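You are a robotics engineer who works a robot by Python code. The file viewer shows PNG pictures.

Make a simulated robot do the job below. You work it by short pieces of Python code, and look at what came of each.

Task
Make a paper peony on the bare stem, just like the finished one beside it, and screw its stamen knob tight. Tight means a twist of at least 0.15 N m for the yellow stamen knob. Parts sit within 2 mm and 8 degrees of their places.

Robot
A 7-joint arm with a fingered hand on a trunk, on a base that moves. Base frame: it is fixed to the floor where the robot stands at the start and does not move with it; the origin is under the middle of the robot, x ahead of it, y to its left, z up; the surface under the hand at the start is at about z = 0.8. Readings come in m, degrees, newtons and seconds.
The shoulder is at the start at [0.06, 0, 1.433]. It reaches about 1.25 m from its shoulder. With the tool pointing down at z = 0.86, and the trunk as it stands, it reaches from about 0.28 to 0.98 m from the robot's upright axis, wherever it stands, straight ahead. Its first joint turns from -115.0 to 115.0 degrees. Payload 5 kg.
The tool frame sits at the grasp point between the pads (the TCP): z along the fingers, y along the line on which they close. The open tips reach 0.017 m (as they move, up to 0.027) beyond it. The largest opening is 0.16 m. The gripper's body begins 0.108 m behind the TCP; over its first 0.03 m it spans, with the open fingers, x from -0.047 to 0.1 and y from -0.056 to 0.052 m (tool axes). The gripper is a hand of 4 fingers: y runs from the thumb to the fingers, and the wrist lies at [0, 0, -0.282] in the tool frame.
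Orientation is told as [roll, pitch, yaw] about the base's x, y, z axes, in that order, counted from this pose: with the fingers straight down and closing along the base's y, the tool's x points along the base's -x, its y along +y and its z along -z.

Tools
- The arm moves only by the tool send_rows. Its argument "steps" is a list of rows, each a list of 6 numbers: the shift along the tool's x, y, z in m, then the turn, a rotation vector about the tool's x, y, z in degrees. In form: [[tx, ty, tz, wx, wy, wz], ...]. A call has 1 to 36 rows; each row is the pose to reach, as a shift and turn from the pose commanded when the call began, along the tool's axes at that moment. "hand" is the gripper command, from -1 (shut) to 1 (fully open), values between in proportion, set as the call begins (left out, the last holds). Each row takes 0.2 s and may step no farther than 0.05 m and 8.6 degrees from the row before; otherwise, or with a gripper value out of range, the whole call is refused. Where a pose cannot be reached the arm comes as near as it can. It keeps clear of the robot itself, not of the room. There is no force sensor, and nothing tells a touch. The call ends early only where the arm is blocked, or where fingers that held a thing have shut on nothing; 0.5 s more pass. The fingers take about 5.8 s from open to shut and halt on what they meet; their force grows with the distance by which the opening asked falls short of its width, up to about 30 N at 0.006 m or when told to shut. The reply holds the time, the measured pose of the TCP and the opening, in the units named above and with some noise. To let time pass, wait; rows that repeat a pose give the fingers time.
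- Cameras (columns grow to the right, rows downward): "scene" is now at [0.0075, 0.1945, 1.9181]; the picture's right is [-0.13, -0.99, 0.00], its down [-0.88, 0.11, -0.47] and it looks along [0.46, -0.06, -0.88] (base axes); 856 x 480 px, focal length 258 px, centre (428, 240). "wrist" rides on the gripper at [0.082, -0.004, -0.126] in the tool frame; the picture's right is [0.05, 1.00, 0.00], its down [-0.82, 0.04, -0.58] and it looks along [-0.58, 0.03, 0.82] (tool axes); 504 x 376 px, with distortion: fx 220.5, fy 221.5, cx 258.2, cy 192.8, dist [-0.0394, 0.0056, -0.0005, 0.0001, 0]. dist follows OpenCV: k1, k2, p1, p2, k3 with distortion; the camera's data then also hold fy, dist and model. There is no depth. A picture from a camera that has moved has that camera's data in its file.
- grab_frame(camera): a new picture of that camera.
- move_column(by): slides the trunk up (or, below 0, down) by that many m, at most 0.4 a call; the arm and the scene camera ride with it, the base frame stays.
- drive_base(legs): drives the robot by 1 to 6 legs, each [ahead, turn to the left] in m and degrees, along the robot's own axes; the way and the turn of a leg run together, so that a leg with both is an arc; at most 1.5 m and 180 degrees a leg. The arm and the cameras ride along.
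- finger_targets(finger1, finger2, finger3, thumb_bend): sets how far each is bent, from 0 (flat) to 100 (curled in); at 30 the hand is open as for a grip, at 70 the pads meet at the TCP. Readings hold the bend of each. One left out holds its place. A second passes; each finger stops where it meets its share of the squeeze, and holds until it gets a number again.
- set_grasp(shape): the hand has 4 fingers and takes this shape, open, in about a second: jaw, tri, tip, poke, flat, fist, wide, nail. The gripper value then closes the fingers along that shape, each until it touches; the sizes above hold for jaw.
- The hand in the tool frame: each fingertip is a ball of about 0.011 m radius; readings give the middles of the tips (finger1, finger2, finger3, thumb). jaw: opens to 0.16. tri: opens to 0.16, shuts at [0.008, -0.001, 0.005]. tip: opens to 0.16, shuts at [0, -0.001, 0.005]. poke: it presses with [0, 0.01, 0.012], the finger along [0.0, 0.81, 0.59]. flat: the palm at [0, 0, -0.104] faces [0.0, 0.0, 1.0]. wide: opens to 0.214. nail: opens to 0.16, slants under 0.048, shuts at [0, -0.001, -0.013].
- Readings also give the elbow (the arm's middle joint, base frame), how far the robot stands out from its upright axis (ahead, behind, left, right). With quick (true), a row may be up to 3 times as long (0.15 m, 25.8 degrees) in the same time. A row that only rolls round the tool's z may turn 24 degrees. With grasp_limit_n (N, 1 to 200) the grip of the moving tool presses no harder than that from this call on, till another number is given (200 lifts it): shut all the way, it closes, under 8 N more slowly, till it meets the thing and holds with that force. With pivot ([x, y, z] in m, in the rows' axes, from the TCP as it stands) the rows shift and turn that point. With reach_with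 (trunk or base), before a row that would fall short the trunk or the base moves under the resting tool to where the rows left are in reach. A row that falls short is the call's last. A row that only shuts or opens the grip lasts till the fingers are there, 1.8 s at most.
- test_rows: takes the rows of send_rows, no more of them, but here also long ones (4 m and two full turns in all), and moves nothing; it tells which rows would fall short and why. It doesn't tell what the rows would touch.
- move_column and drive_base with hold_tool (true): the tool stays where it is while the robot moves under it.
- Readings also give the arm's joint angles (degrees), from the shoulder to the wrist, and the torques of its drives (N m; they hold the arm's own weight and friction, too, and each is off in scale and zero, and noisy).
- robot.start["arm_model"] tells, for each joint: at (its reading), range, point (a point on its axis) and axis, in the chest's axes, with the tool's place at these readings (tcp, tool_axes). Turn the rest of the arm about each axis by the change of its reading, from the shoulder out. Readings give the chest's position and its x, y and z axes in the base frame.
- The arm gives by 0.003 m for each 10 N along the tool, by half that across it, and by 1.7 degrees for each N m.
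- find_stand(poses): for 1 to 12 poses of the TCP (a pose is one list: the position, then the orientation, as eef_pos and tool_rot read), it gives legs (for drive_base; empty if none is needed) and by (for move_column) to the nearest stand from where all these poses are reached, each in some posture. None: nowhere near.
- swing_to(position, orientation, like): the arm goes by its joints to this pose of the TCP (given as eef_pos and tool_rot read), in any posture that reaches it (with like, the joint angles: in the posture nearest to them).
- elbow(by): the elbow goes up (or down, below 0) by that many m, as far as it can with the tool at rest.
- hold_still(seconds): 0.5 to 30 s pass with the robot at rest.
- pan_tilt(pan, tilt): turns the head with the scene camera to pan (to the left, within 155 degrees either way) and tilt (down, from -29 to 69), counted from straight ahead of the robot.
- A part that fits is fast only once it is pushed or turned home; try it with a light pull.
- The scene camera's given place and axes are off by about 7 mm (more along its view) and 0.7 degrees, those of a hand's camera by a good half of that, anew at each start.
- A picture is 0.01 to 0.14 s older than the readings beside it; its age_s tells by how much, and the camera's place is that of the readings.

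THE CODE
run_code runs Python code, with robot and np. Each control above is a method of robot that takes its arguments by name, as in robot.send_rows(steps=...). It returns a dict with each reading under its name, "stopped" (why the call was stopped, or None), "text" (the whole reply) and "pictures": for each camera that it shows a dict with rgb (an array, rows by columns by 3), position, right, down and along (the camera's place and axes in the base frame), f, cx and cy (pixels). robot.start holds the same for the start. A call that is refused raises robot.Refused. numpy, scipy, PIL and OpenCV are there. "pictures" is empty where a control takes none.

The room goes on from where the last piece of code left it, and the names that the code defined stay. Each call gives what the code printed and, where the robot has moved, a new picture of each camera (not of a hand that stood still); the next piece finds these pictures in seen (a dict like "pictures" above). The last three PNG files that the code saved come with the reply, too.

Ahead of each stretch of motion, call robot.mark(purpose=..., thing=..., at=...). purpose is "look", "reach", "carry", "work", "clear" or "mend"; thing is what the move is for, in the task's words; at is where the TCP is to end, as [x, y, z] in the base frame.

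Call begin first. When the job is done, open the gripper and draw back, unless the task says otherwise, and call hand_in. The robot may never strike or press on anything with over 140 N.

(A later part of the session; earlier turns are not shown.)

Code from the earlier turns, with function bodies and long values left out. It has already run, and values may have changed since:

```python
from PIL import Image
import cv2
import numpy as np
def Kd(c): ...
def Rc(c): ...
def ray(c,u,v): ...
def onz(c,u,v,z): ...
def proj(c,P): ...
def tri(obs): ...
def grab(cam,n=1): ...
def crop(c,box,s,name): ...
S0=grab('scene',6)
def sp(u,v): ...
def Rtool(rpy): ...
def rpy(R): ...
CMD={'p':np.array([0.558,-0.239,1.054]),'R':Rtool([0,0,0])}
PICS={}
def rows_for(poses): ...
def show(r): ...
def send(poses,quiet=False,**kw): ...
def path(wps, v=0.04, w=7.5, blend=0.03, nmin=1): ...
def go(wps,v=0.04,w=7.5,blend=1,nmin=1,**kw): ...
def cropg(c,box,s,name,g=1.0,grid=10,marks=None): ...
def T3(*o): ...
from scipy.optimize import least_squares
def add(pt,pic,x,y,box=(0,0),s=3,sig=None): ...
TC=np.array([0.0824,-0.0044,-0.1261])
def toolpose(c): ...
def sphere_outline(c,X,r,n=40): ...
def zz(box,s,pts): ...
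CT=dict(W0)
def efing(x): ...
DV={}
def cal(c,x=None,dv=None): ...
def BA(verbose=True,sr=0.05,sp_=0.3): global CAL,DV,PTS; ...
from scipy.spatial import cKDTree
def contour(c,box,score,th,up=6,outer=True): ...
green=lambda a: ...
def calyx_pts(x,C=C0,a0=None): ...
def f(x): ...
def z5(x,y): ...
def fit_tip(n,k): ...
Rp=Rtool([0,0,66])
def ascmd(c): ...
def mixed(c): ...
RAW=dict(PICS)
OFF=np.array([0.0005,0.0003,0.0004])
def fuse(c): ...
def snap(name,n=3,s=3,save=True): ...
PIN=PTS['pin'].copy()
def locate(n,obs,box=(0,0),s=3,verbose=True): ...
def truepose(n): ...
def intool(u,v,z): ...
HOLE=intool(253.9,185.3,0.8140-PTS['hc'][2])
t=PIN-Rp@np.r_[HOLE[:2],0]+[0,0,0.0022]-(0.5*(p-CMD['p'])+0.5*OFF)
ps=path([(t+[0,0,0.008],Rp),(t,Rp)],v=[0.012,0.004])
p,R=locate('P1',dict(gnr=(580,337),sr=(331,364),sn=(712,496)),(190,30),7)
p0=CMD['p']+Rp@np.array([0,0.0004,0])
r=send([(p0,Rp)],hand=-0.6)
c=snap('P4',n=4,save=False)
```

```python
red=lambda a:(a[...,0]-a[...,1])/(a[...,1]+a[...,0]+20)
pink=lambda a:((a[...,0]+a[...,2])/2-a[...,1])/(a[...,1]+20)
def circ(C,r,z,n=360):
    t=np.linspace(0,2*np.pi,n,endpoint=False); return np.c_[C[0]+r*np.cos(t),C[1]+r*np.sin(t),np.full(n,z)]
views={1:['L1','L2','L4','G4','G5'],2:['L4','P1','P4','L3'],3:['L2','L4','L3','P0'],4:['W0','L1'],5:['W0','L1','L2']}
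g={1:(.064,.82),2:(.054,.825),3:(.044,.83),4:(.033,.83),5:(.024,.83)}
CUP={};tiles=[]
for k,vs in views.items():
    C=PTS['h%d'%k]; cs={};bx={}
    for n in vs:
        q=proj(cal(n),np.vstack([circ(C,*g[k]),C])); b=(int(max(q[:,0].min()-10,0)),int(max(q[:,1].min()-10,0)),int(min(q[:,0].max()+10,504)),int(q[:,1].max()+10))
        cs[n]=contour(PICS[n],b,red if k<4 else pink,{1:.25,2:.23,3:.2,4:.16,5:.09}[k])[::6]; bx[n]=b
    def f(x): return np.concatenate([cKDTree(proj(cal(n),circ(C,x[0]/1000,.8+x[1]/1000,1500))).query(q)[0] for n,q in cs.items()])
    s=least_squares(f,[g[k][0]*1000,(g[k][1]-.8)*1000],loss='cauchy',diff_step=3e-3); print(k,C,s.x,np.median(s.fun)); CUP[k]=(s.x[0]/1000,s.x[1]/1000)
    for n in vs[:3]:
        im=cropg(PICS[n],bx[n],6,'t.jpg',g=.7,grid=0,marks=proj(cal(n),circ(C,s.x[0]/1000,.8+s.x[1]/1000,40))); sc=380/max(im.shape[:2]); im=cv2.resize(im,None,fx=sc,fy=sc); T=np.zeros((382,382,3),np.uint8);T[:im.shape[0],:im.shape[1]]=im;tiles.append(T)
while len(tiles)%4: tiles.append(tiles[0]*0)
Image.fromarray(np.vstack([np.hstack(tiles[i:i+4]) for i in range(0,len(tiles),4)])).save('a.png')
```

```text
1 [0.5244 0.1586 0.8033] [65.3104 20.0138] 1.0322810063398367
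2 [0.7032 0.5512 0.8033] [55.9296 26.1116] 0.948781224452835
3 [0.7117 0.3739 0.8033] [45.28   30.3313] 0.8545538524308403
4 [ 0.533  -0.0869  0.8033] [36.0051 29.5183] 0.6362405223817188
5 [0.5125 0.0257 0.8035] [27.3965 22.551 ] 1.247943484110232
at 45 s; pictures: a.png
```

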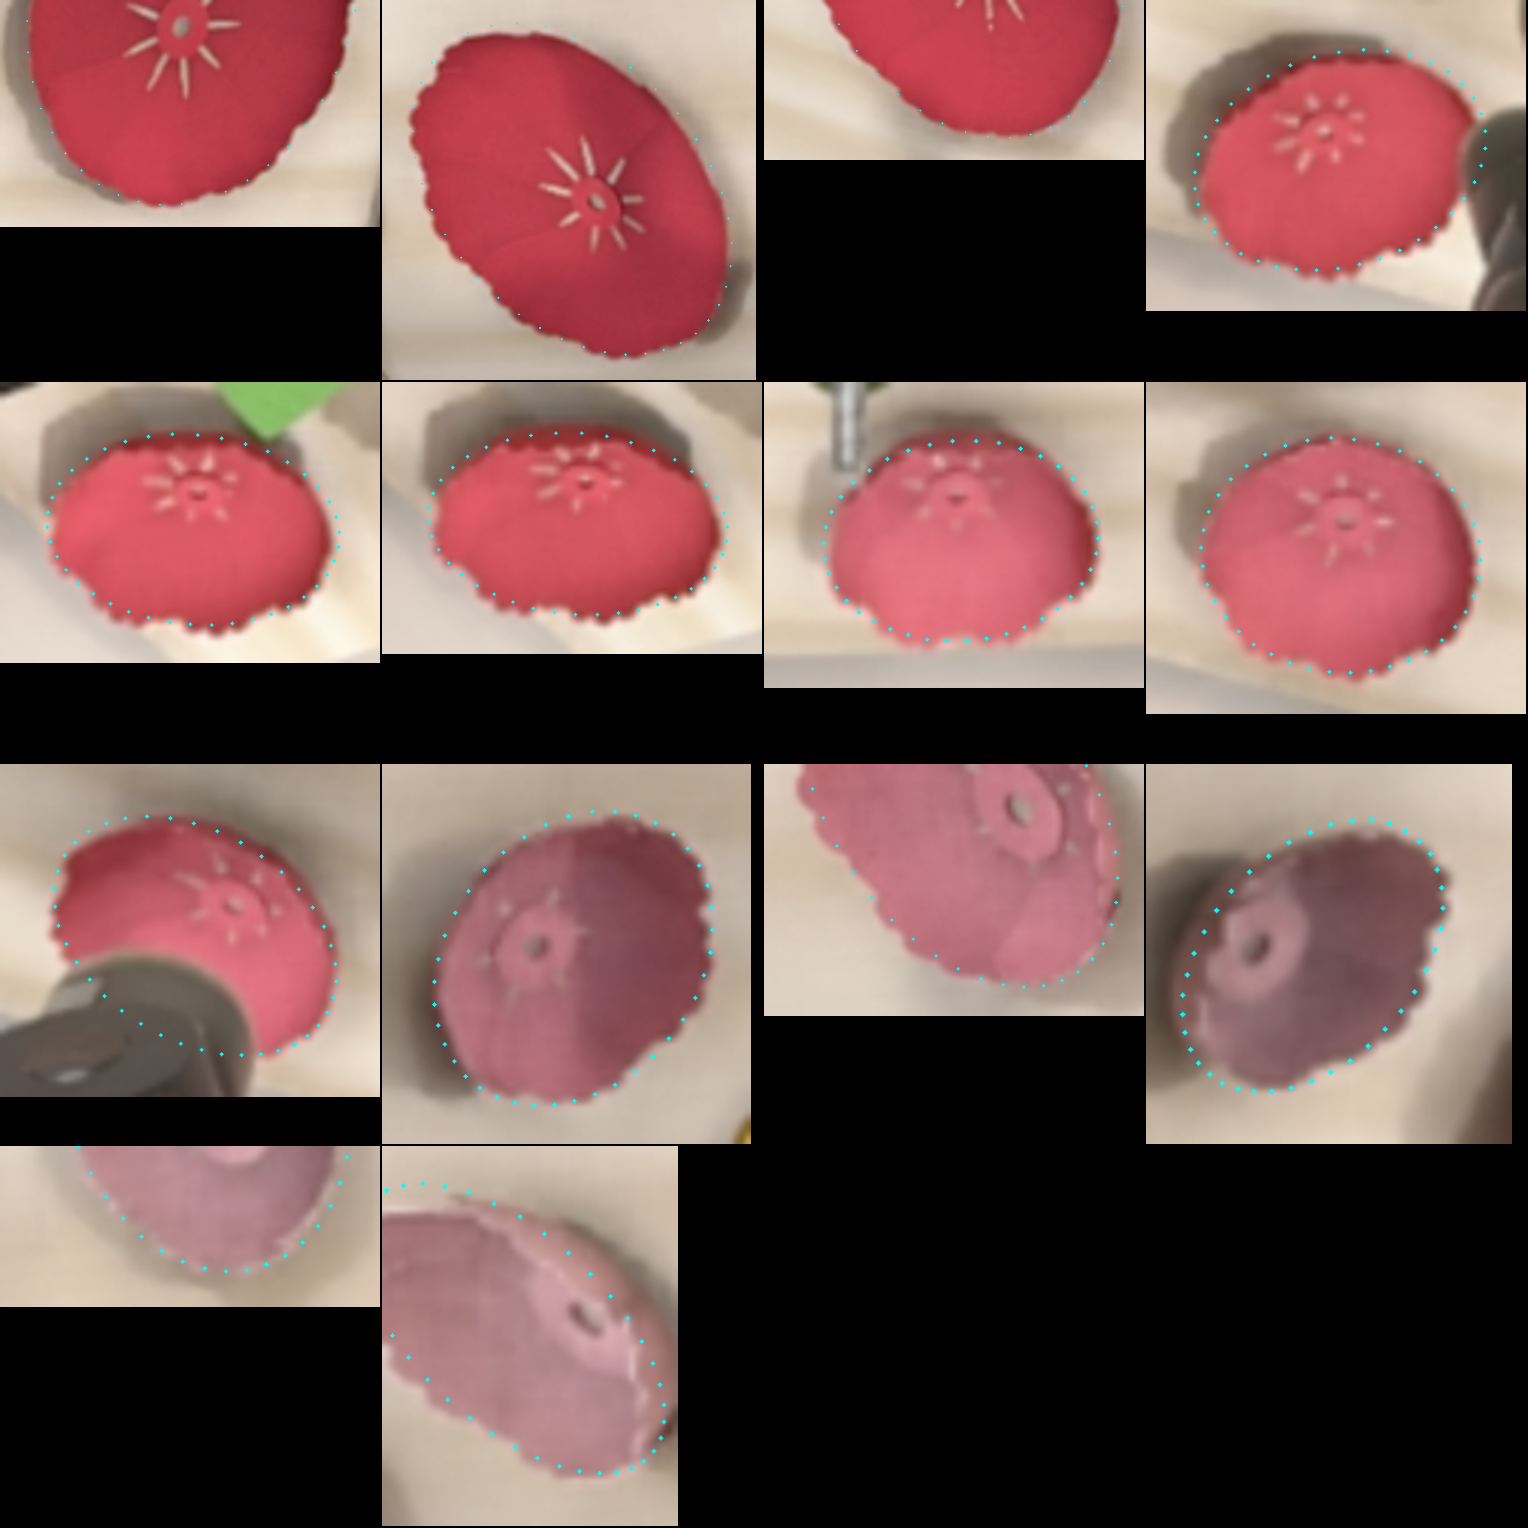

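```python
ct=cal(CT)
def onx(u,v,x): 
    d=ray(ct,u,v); return ct['position']+d*(x-ct['position'][0])/d[0]
print('open .11: f1 PIP',onx(456,182,.043),'DIP',onx(403,141,.042),'thumb MCP',onx(80,225,.016),'IP',onx(135,177,.014))
print('open .16: f1 PIP',onx(448,180,.043),'DIP',onx(420,142,.042),'thumb MCP',onx(102,219,.016),'IP',onx(111,175,.014))
print('wall foot',[onz(S0,u,v,0) for u,v in [(190,308),(250,296),(310,284)]])
print('table back',[onz(cal('L4'),u/3,v/3,.8) for u,v in [(10,442),(600,605),(1050,725)]])
robot.mark(purpose='clear',thing='green calyx',at=[0.562,0.332,1.0])
p0=CMD['p'].copy(); C1=PTS['h1'].copy()
r=go([([p0[0],p0[1],1.005],Rp)],v=0.025,hand=-0.2)
c=snap('P5',n=3)
robot.mark(purpose='reach',thing='largest petal layer',at=[C1[0],C1[1],0.824])
r=go([([0.535,0.2,1.0],Rp),([C1[0],C1[1],0.93],Rp),([C1[0],C1[1],0.88],Rp)],v=0.03,hand=1)
r=robot.set_grasp(shape='jaw'); print(r['t'],r['opening'],r['fingertips'])
c=snap('C1a',n=4)
cropg(c,(170,60,350,230),6,'a.png',g=.6,marks=proj(cal('C1a'),np.vstack([C1,circ(C1,.0653,.82,60)])));
```

```text
open .11: f1 PIP [ 0.043   0.0709 -0.0605] DIP [ 0.042   0.0737 -0.0197] thumb MCP [ 0.016  -0.0742 -0.0614] IP [ 0.014  -0.0704 -0.0199]
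open .16: f1 PIP [ 0.043   0.0687 -0.0593] DIP [ 0.042   0.0829 -0.0198] thumb MCP [ 0.016  -0.0672 -0.0573] IP [ 0.014  -0.0849 -0.0187]
wall foot [array([0.6709, 1.8781, 0.    ]), array([0.7076, 1.4567, 0.    ]), array([0.7459, 1.0164, 0.    ])]
table back [array([ 0.8384, -0.0284,  0.8   ]), array([0.8032, 0.3211, 0.8   ]), array([0.7673, 0.6677, 0.8   ])]
t 46.5 pos [0.5641, 0.333, 1.005] rot [-0.2, -0.1, 66.1] open 0.0638 stopped None | cmd [0.5617 0.3324 1.005 ] [ 0.  0. 66.]
t 49.1 pos [0.5256, 0.1588, 0.8787] rot [-0.2, 0.0, 66.1] open 0.1603 stopped None | cmd [0.5244 0.1586 0.88  ] [ 0.  0. 66.]
50.0 0.1603 [[0.0296, 0.0922, 0.0055], [-0.0004, 0.0906, 0.0055], [-0.0304, 0.0904, 0.0067], [0.0003, -0.0931, 0.005]]
at 50 s; pictures: scene, wrist, P5.png, C1a.png, a.png
```

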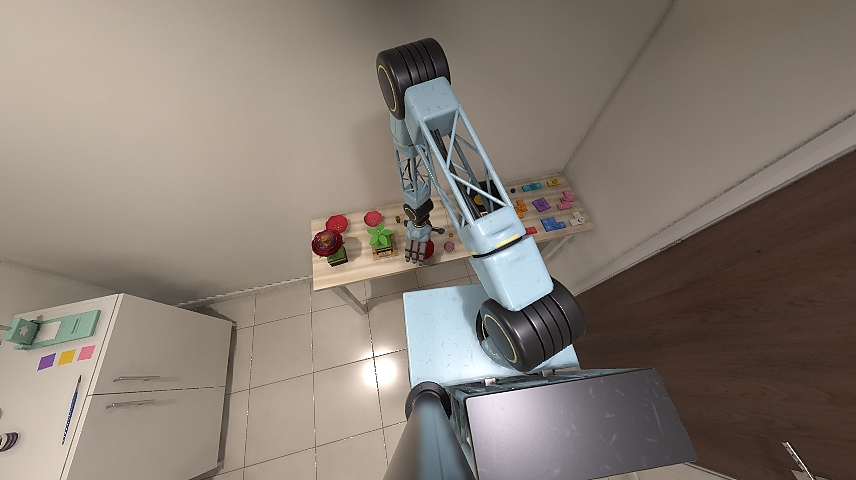

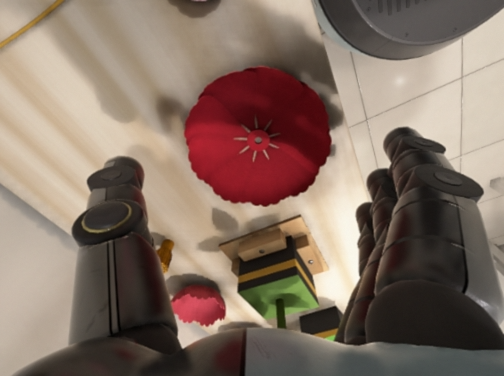

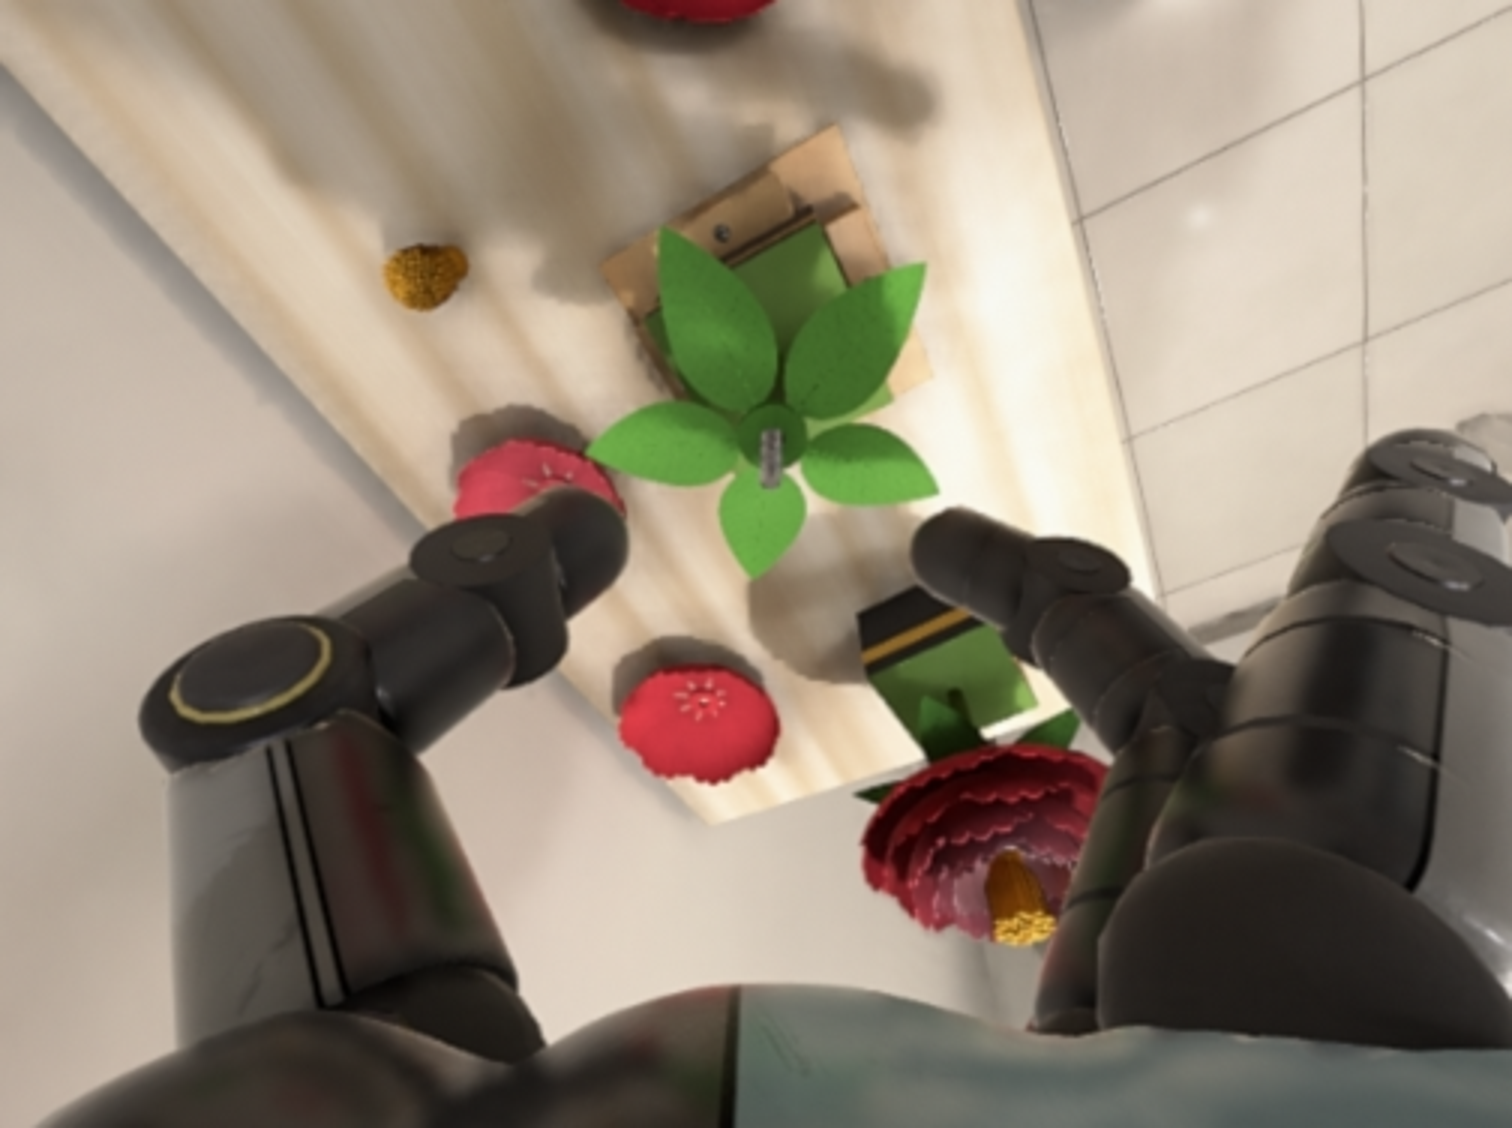

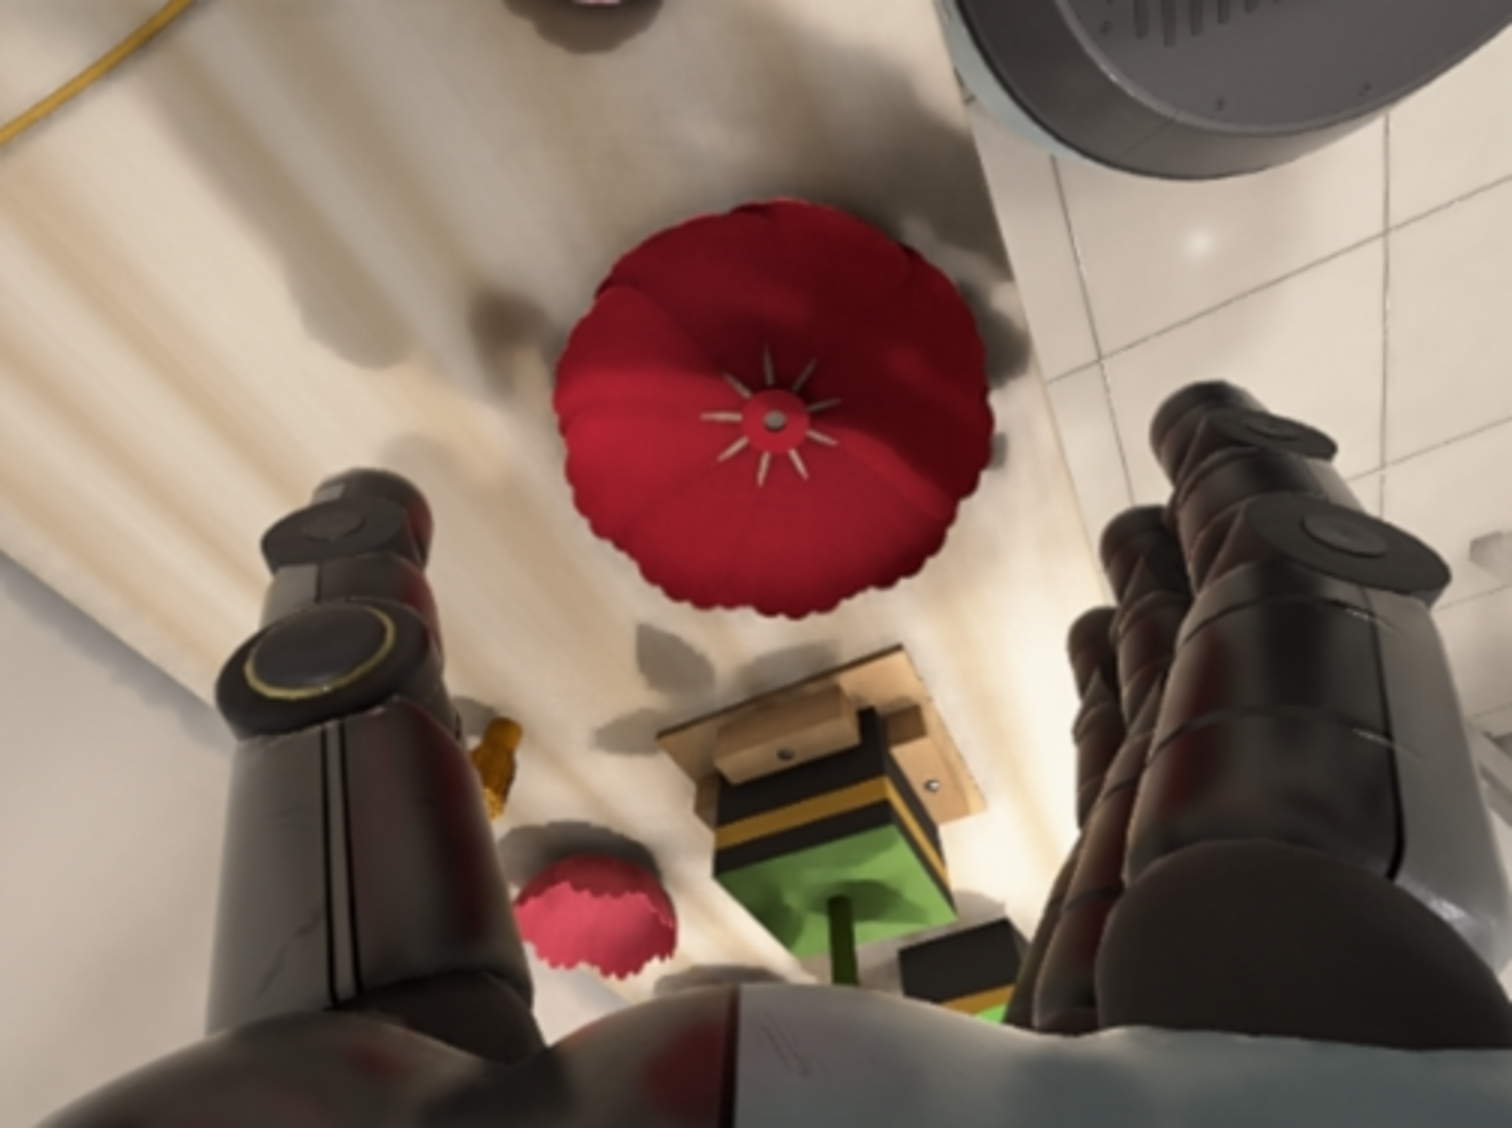

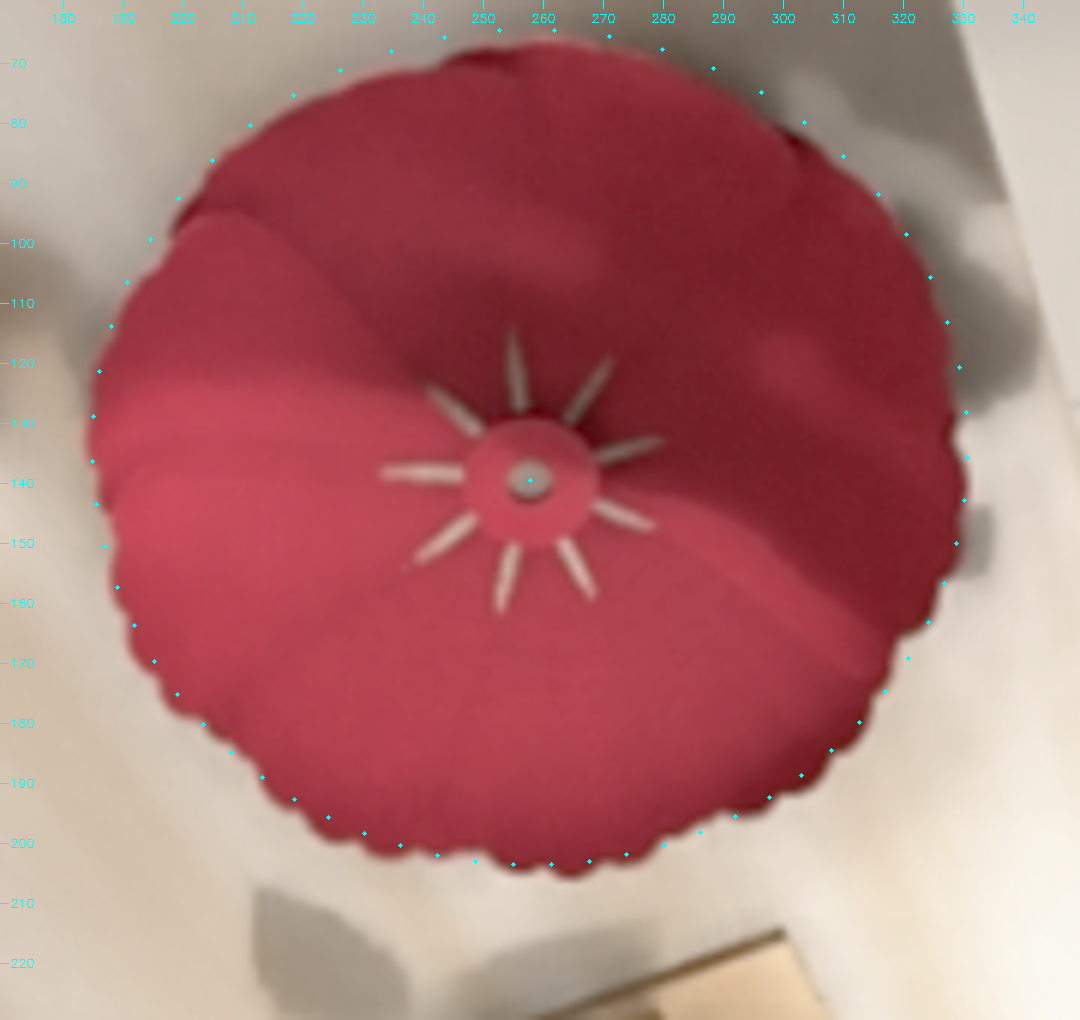

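```python
pg=np.r_[C1[:2],0.8245]-OFF+Rp@np.array([0,0.0,0])
r=go([(pg,Rp)],v=0.015,hand=0.8,grasp_limit_n=10); print(r['fingertips'])
c=snap('C1b',n=3,save=False)
cropg(c,(130,60,400,270),4,'a.png',g=.6,marks=proj(cal('C1b'),np.vstack([C1,circ(C1,.0645,.822,60)])));
r=send([(pg,Rp)],hand=-1,grasp_limit_n=4); print(r['bend'],r['fingertips'])
c=snap('C1c',n=3,save=False)
cropg(c,(130,60,400,270),4,'b.png',g=.6,marks=proj(cal('C1c'),np.vstack([C1,circ(C1,.0645,.822,60)])));
```

```text
t 51.7 pos [0.5243, 0.1575, 0.8229] rot [-0.2, 0.0, 66.1] open 0.142 stopped None | cmd [0.5239 0.1583 0.8241] [ 0.  0. 66.]
[[0.0304, 0.0809, 0.0069], [0.0006, 0.0816, 0.0072], [-0.031, 0.0814, 0.007], [0.0, -0.082, 0.0049]]
t 54.1 pos [0.5243, 0.1575, 0.823] rot [-0.2, 0.0, 66.1] open 0.1146 stopped None | cmd [0.5239 0.1583 0.8241] [ 0.  0. 66.]
[44.0, 40.0, 44.0, 40.0] [[0.0303, 0.0619, 0.0062], [0.0002, 0.0715, 0.0072], [-0.0299, 0.063, 0.0063], [0.0005, -0.0782, 0.0042]]
at 54 s; pictures: scene, wrist, a.png, b.png
```

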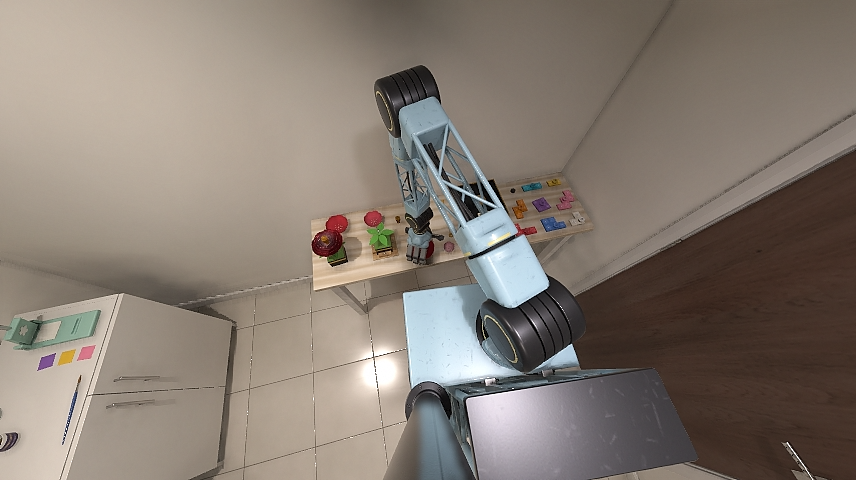

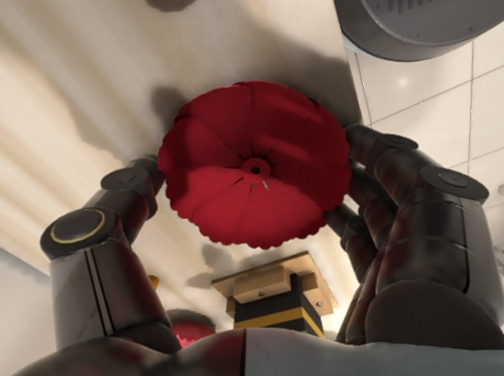

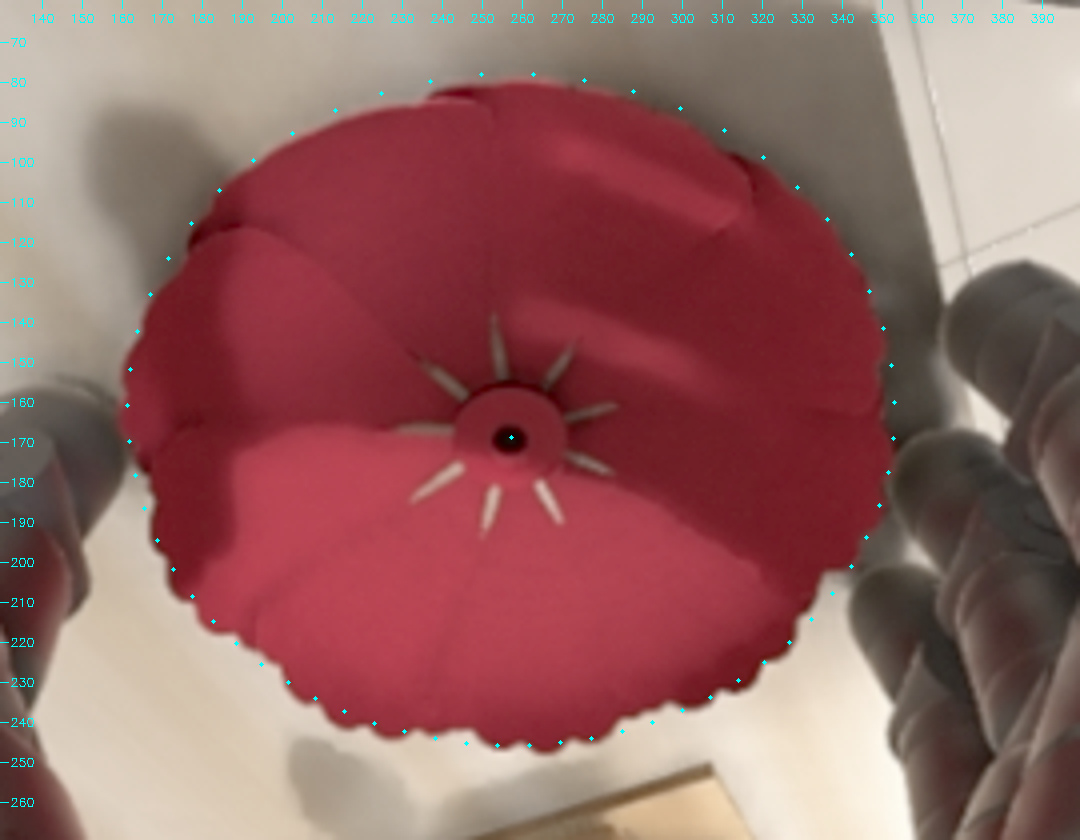

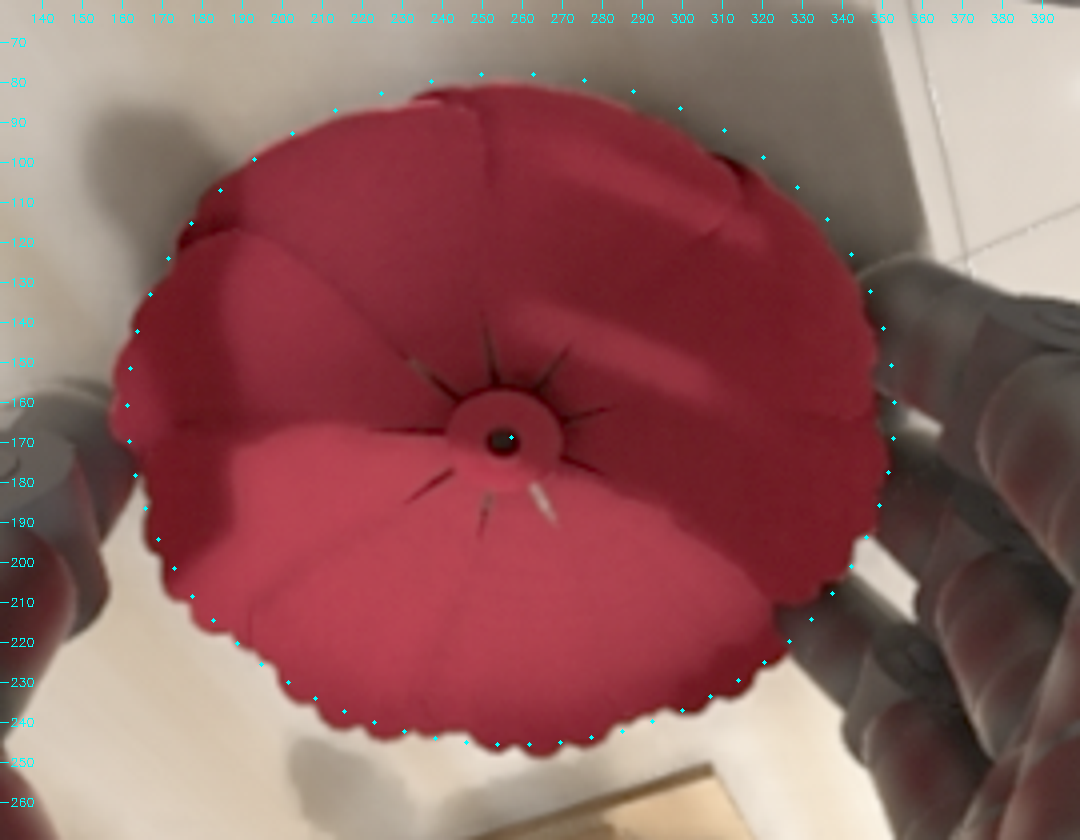

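```python
robot.mark(purpose='carry',thing='largest petal layer',at=[PIN[0],PIN[1],0.964])
r=go([(pg+[0,0,0.012],Rp),(pg+[0,0,0.05],Rp)],v=[0.006,0.02]); print(r['bend'],r['fingertips'])
c=snap('C1d',n=3,save=False)
cropg(c,(130,60,400,270),4,'a.png',g=.6);
if r['opening']>0.105 and abs(r['fingertips'][1][1]-r['fingertips'][3][1]-0.1497)<0.004:
    r=go([([0.527,0.172,0.985],Rp),([0.55,0.27,1.012],Rp),([PIN[0],PIN[1],1.01],Rp)],v=0.03); print(r['bend'],r['fingertips'])
    c=snap('C1e',n=4)
```

```text
t 55.7 pos [0.5215, 0.1598, 0.8753] rot [-0.2, -0.1, 66.1] open 0.114 stopped None | cmd [0.5239 0.1583 0.8741] [ 0.  0. 66.]
[44.0, 40.0, 44.0, 40.0] [[0.0303, 0.0619, 0.0062], [0.0002, 0.0715, 0.0072], [-0.0299, 0.063, 0.0063], [0.0005, -0.0782, 0.0042]]
t 58.7 pos [0.5654, 0.3326, 1.01] rot [0.1, 0.1, 66.1] open 0.114 stopped None | cmd [0.5644 0.3322 1.01  ] [ 0.  0. 66.]
[44.0, 40.0, 44.0, 40.0] [[0.0303, 0.0619, 0.0062], [0.0002, 0.0715, 0.0072], [-0.0299, 0.063, 0.0063], [0.0005, -0.0782, 0.0042]]
at 59 s; pictures: scene, wrist, a.png, C1e.png
```

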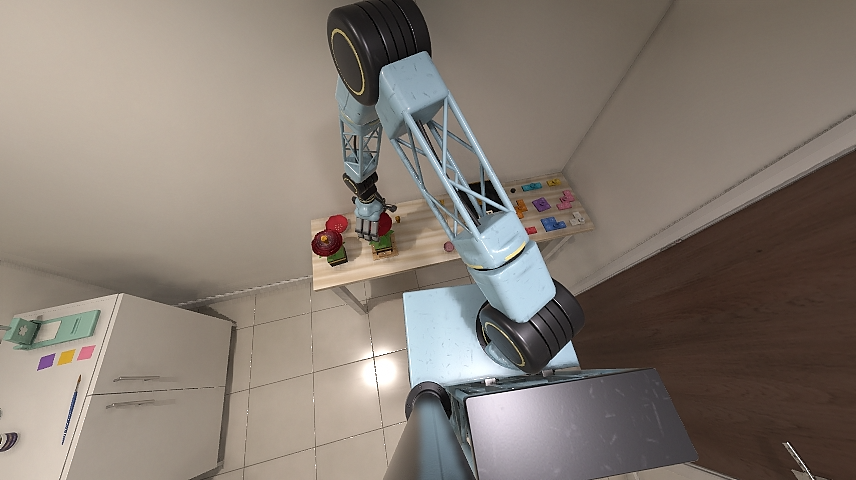

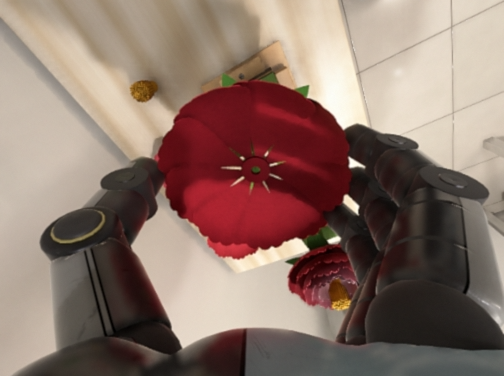

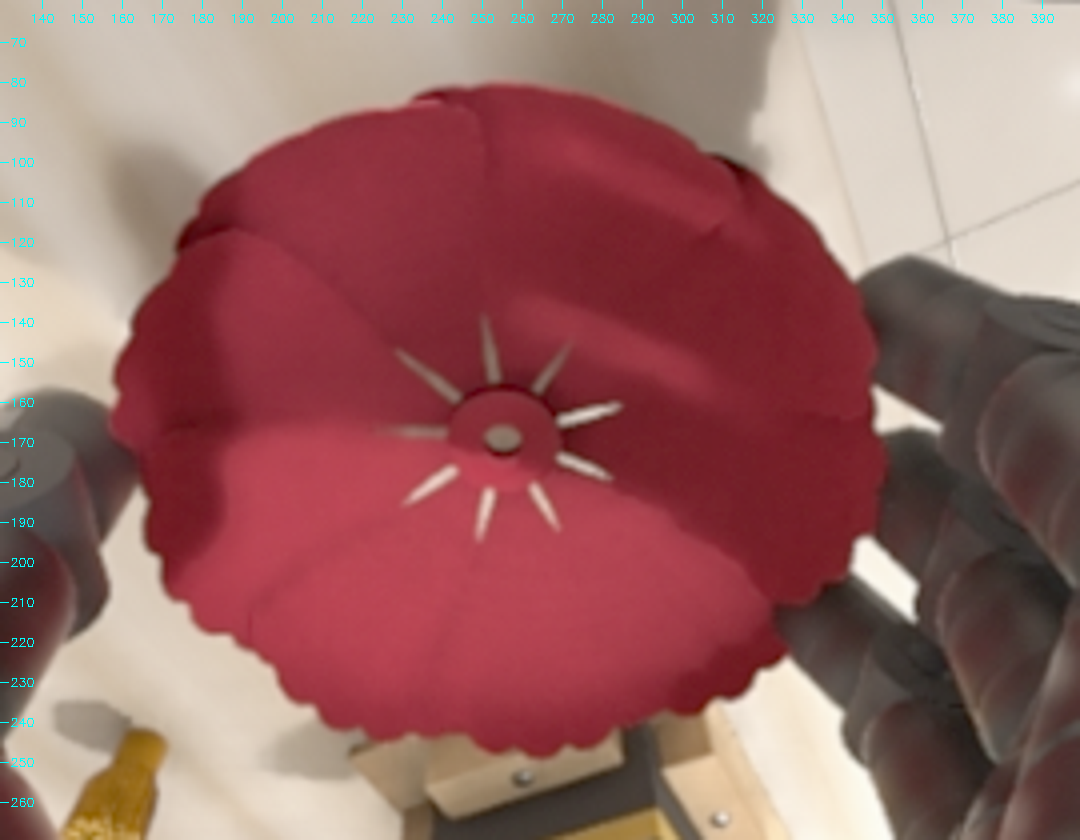

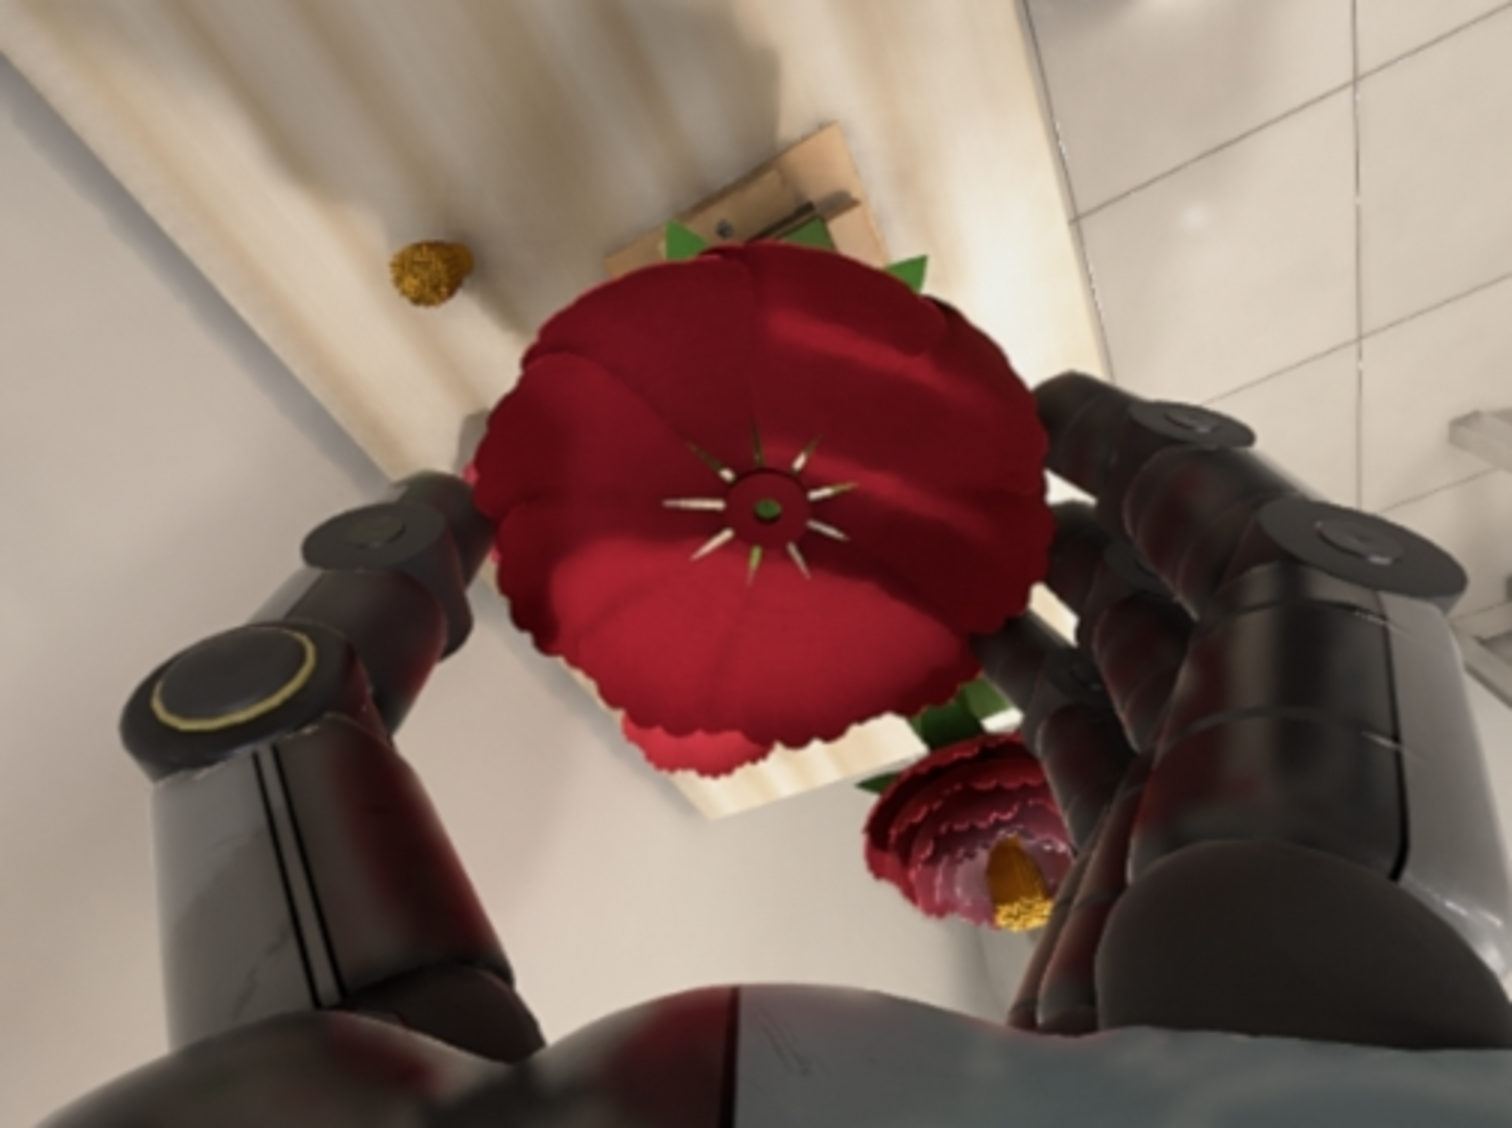

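```python
PIN[2]=0.9692
def hover(name,HOLE,R,th=0.0033,gap=0.002,corr=np.array([0.0,0.0005,0.0002]),v=0.006):
    t=PIN-R@(HOLE+[0,0,th])+[0,0,gap]-corr
    ps=path([(t,R)],v=v); r=send(ps+ps[-1:])
    return peek(name,HOLE,th)
def peek(name,HOLE,th=0.0033):
    c=snap(name,n=8,save=False); p,R=truepose(name); pt=R.T@(PIN-p); print('pin in tool',pt,'hole',HOLE,'pin px',proj(ct,pt),'wanted px',proj(ct,np.r_[HOLE[:2],pt[2]]))
    u,v=proj(ct,HOLE)[0].round().astype(int)
    want=proj(ct,circ(HOLE,.0027,pt[2],24))
    a=cropg(c,(u-16,v-16,u+17,v+17),22,'t.jpg',g=.5,grid=5); b=cropg(c,(u-16,v-16,u+17,v+17),22,'t.jpg',g=.5,grid=5,marks=np.vstack([want,proj(ct,circ(HOLE,.0035,HOLE[2],12))]))
    Image.fromarray(np.hstack([a,b])).save('b.png'); return c
HOLE=intool(255.2,169.5,0.0204)
c=hover('C1f',HOLE,Rp)
```

```text
t 59.9 pos [0.5629, 0.3317, 0.9945] rot [0.1, 0.1, 66.1] open 0.114 stopped None | cmd [0.5625 0.3314 0.9947] [ 0.  0. 66.]
pin in tool [-0.001  -0.0015  0.0254] hole [-0.001  -0.0016  0.0204] pin px [[255.36   166.2756]] wanted px [[255.2699 166.3233]]
at 60 s; pictures: scene, wrist, b.png
```

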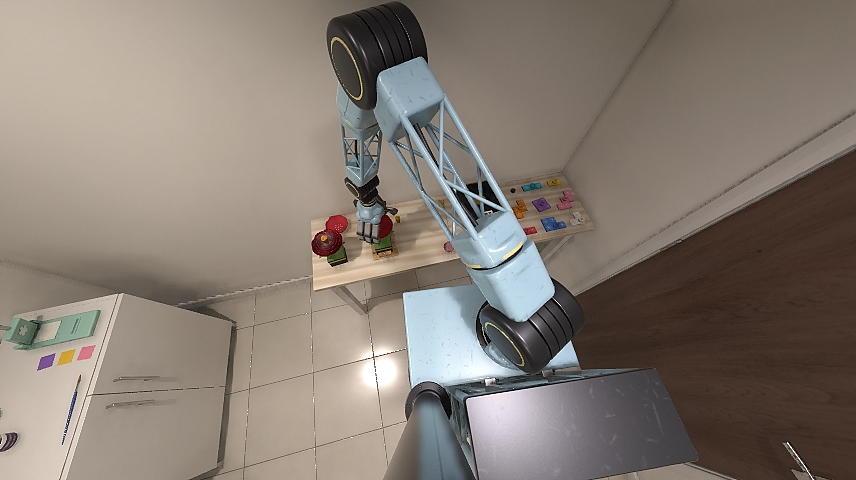

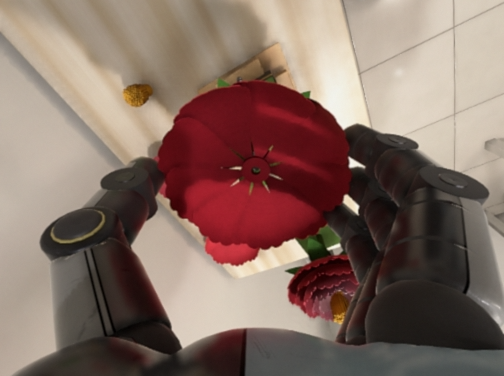

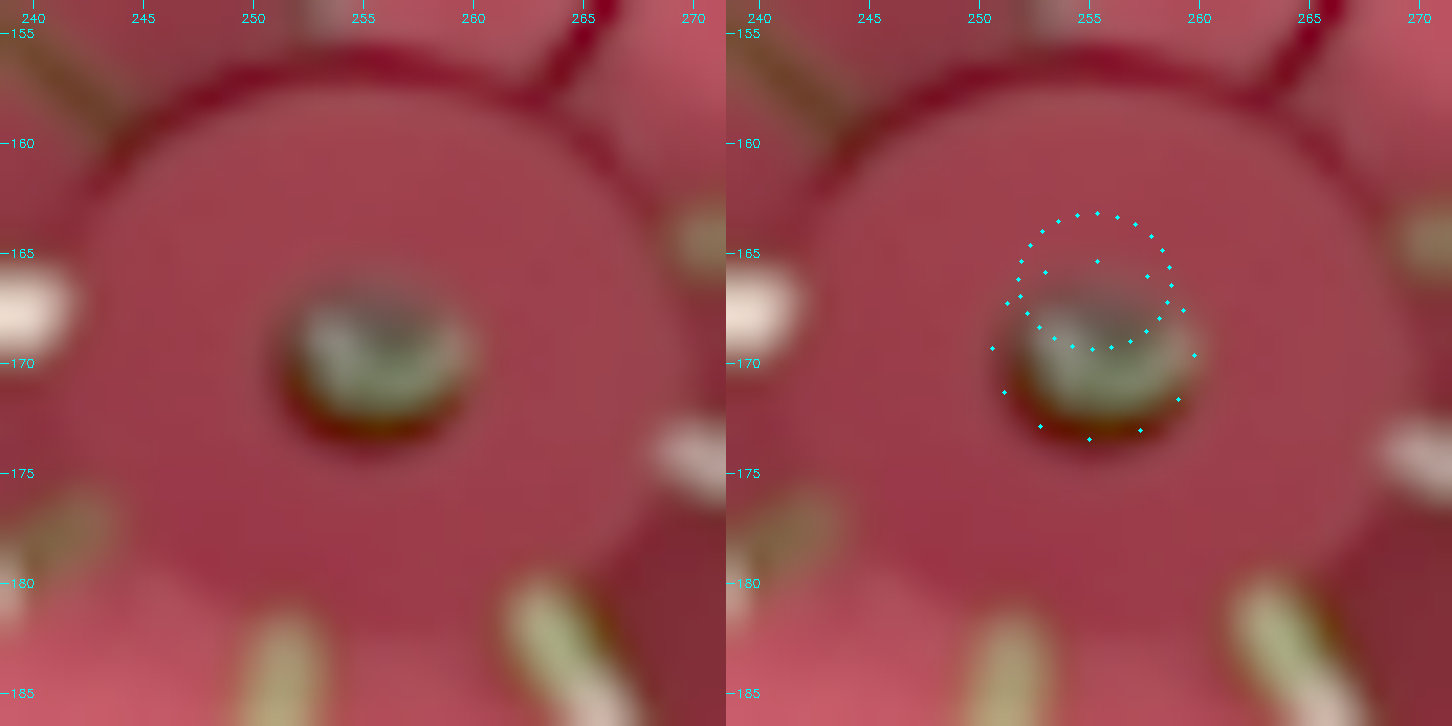

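```python
HOLE=intool(255.4,169.9,0.0204)
p0=CMD['p']+Rp@np.array([0.0002,0.0001,0])
r=send([(p0-[0,0,d],Rp) for d in (.0015,.003,.005,.007)]); print(r['fingertips'],r['joint torques'])
c=peek('C1g',HOLE)
```

```text
t 61.3 pos [0.5617, 0.3319, 0.9873] rot [0.1, 0.1, 66.1] open 0.114 stopped None | cmd [0.5624 0.3313 0.9877] [ 0.  0. 66.]
[[0.0303, 0.0619, 0.0062], [0.0002, 0.0715, 0.0072], [-0.0299, 0.063, 0.0063], [0.0005, -0.0782, 0.0042]] [0.13, -44.12, 3.05, -5.04, -0.46, 0.74, 0.35]
pin in tool [-0.0018 -0.0009  0.0181] hole [-0.0013 -0.0014  0.0204] pin px [[256.047  171.9839]] wanted px [[255.3694 171.3971]]
at 61 s; pictures: scene, wrist, b.png
```

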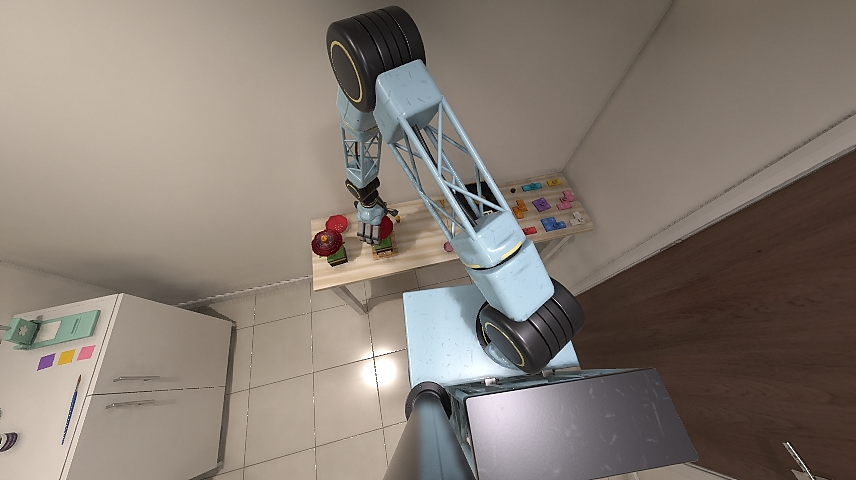

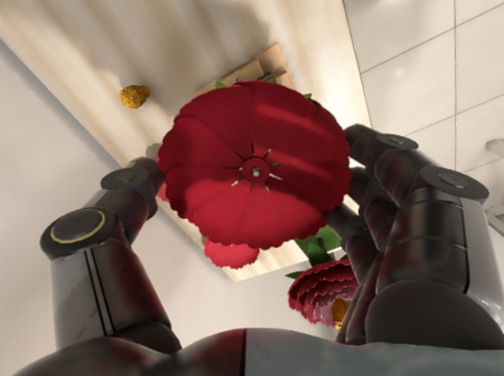

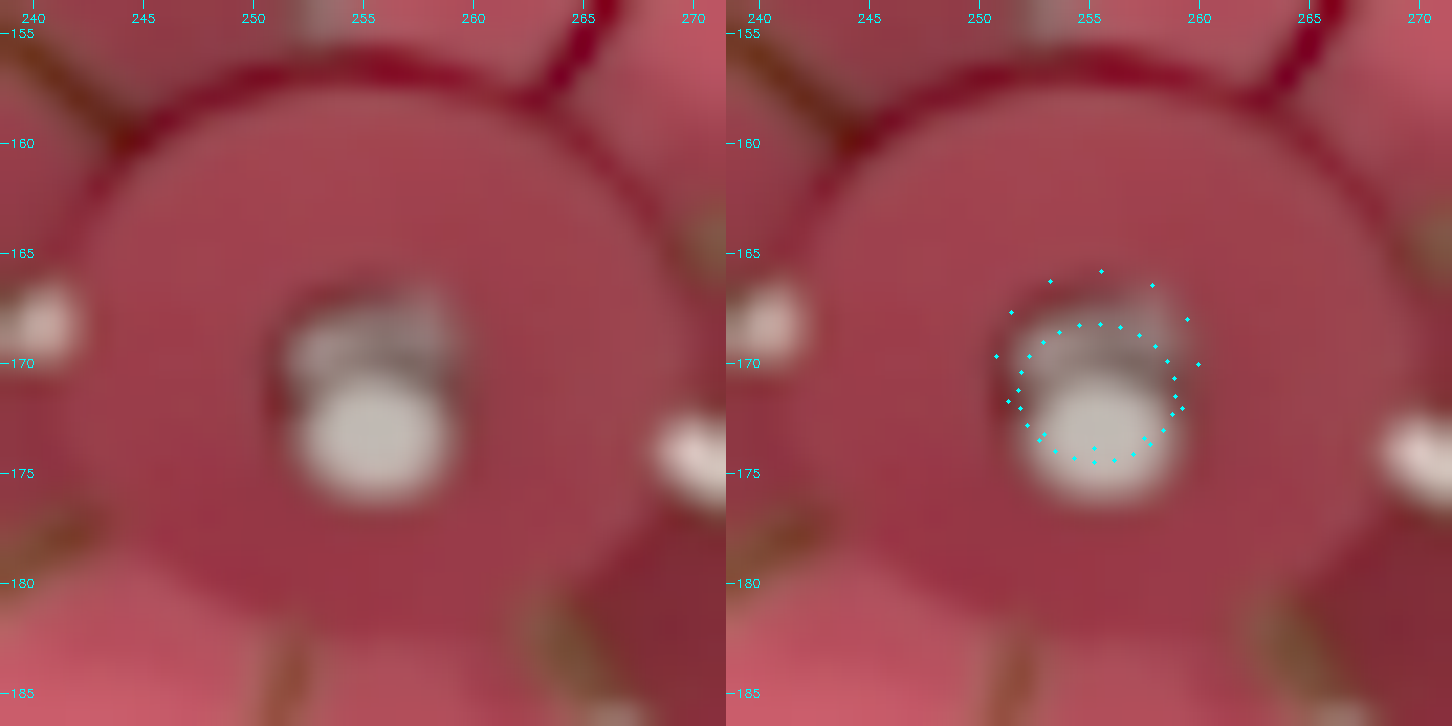

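```python
PIN[2]=0.970
p0=CMD['p'].copy(); p0[2]=0.9628
r=go([(p0,Rp)],v=0.008); print(r['fingertips'],r['joint torques'])
c=snap('C1h',n=3,save=False); a=cropg(c,(200,130,310,220),7,'t.jpg',g=.6)
robot.mark(purpose='clear',thing='largest petal layer',at=[p0[0],p0[1],1.03])
r=send([(p0,Rp)],hand=0.85,grasp_limit_n=10); print(r['fingertips'])
c=snap('C1i',n=3,save=False); b=cropg(c,(200,130,310,220),7,'t.jpg',g=.6)
Image.fromarray(np.hstack([a,b])).save('a.png')
cropg(PICS['L3'],(320,60,440,180),8,'b.png',g=1.6); cropg(S0,(170,240,340,330),8,'c.png',g=1.2);
```

```text
t 62.7 pos [0.5638, 0.3316, 0.9626] rot [0.1, 0.1, 66.1] open 0.114 stopped None | cmd [0.5624 0.3313 0.9628] [ 0.  0. 66.]
[[0.0303, 0.0619, 0.0062], [0.0002, 0.0715, 0.0072], [-0.0299, 0.063, 0.0063], [0.0005, -0.0782, 0.0042]] [-0.28, -44.69, 1.97, -5.28, -0.49, 0.63, 0.15]
t 64.5 pos [0.5636, 0.3315, 0.9627] rot [0.1, 0.1, 66.1] open 0.1485 stopped None | cmd [0.5624 0.3313 0.9628] [ 0.  0. 66.]
[[0.0298, 0.0845, 0.0075], [-0.0001, 0.0857, 0.0061], [-0.0297, 0.0848, 0.0051], [0.0003, -0.0871, 0.0043]]
at 65 s; pictures: scene, wrist, a.png, b.png, c.png
```

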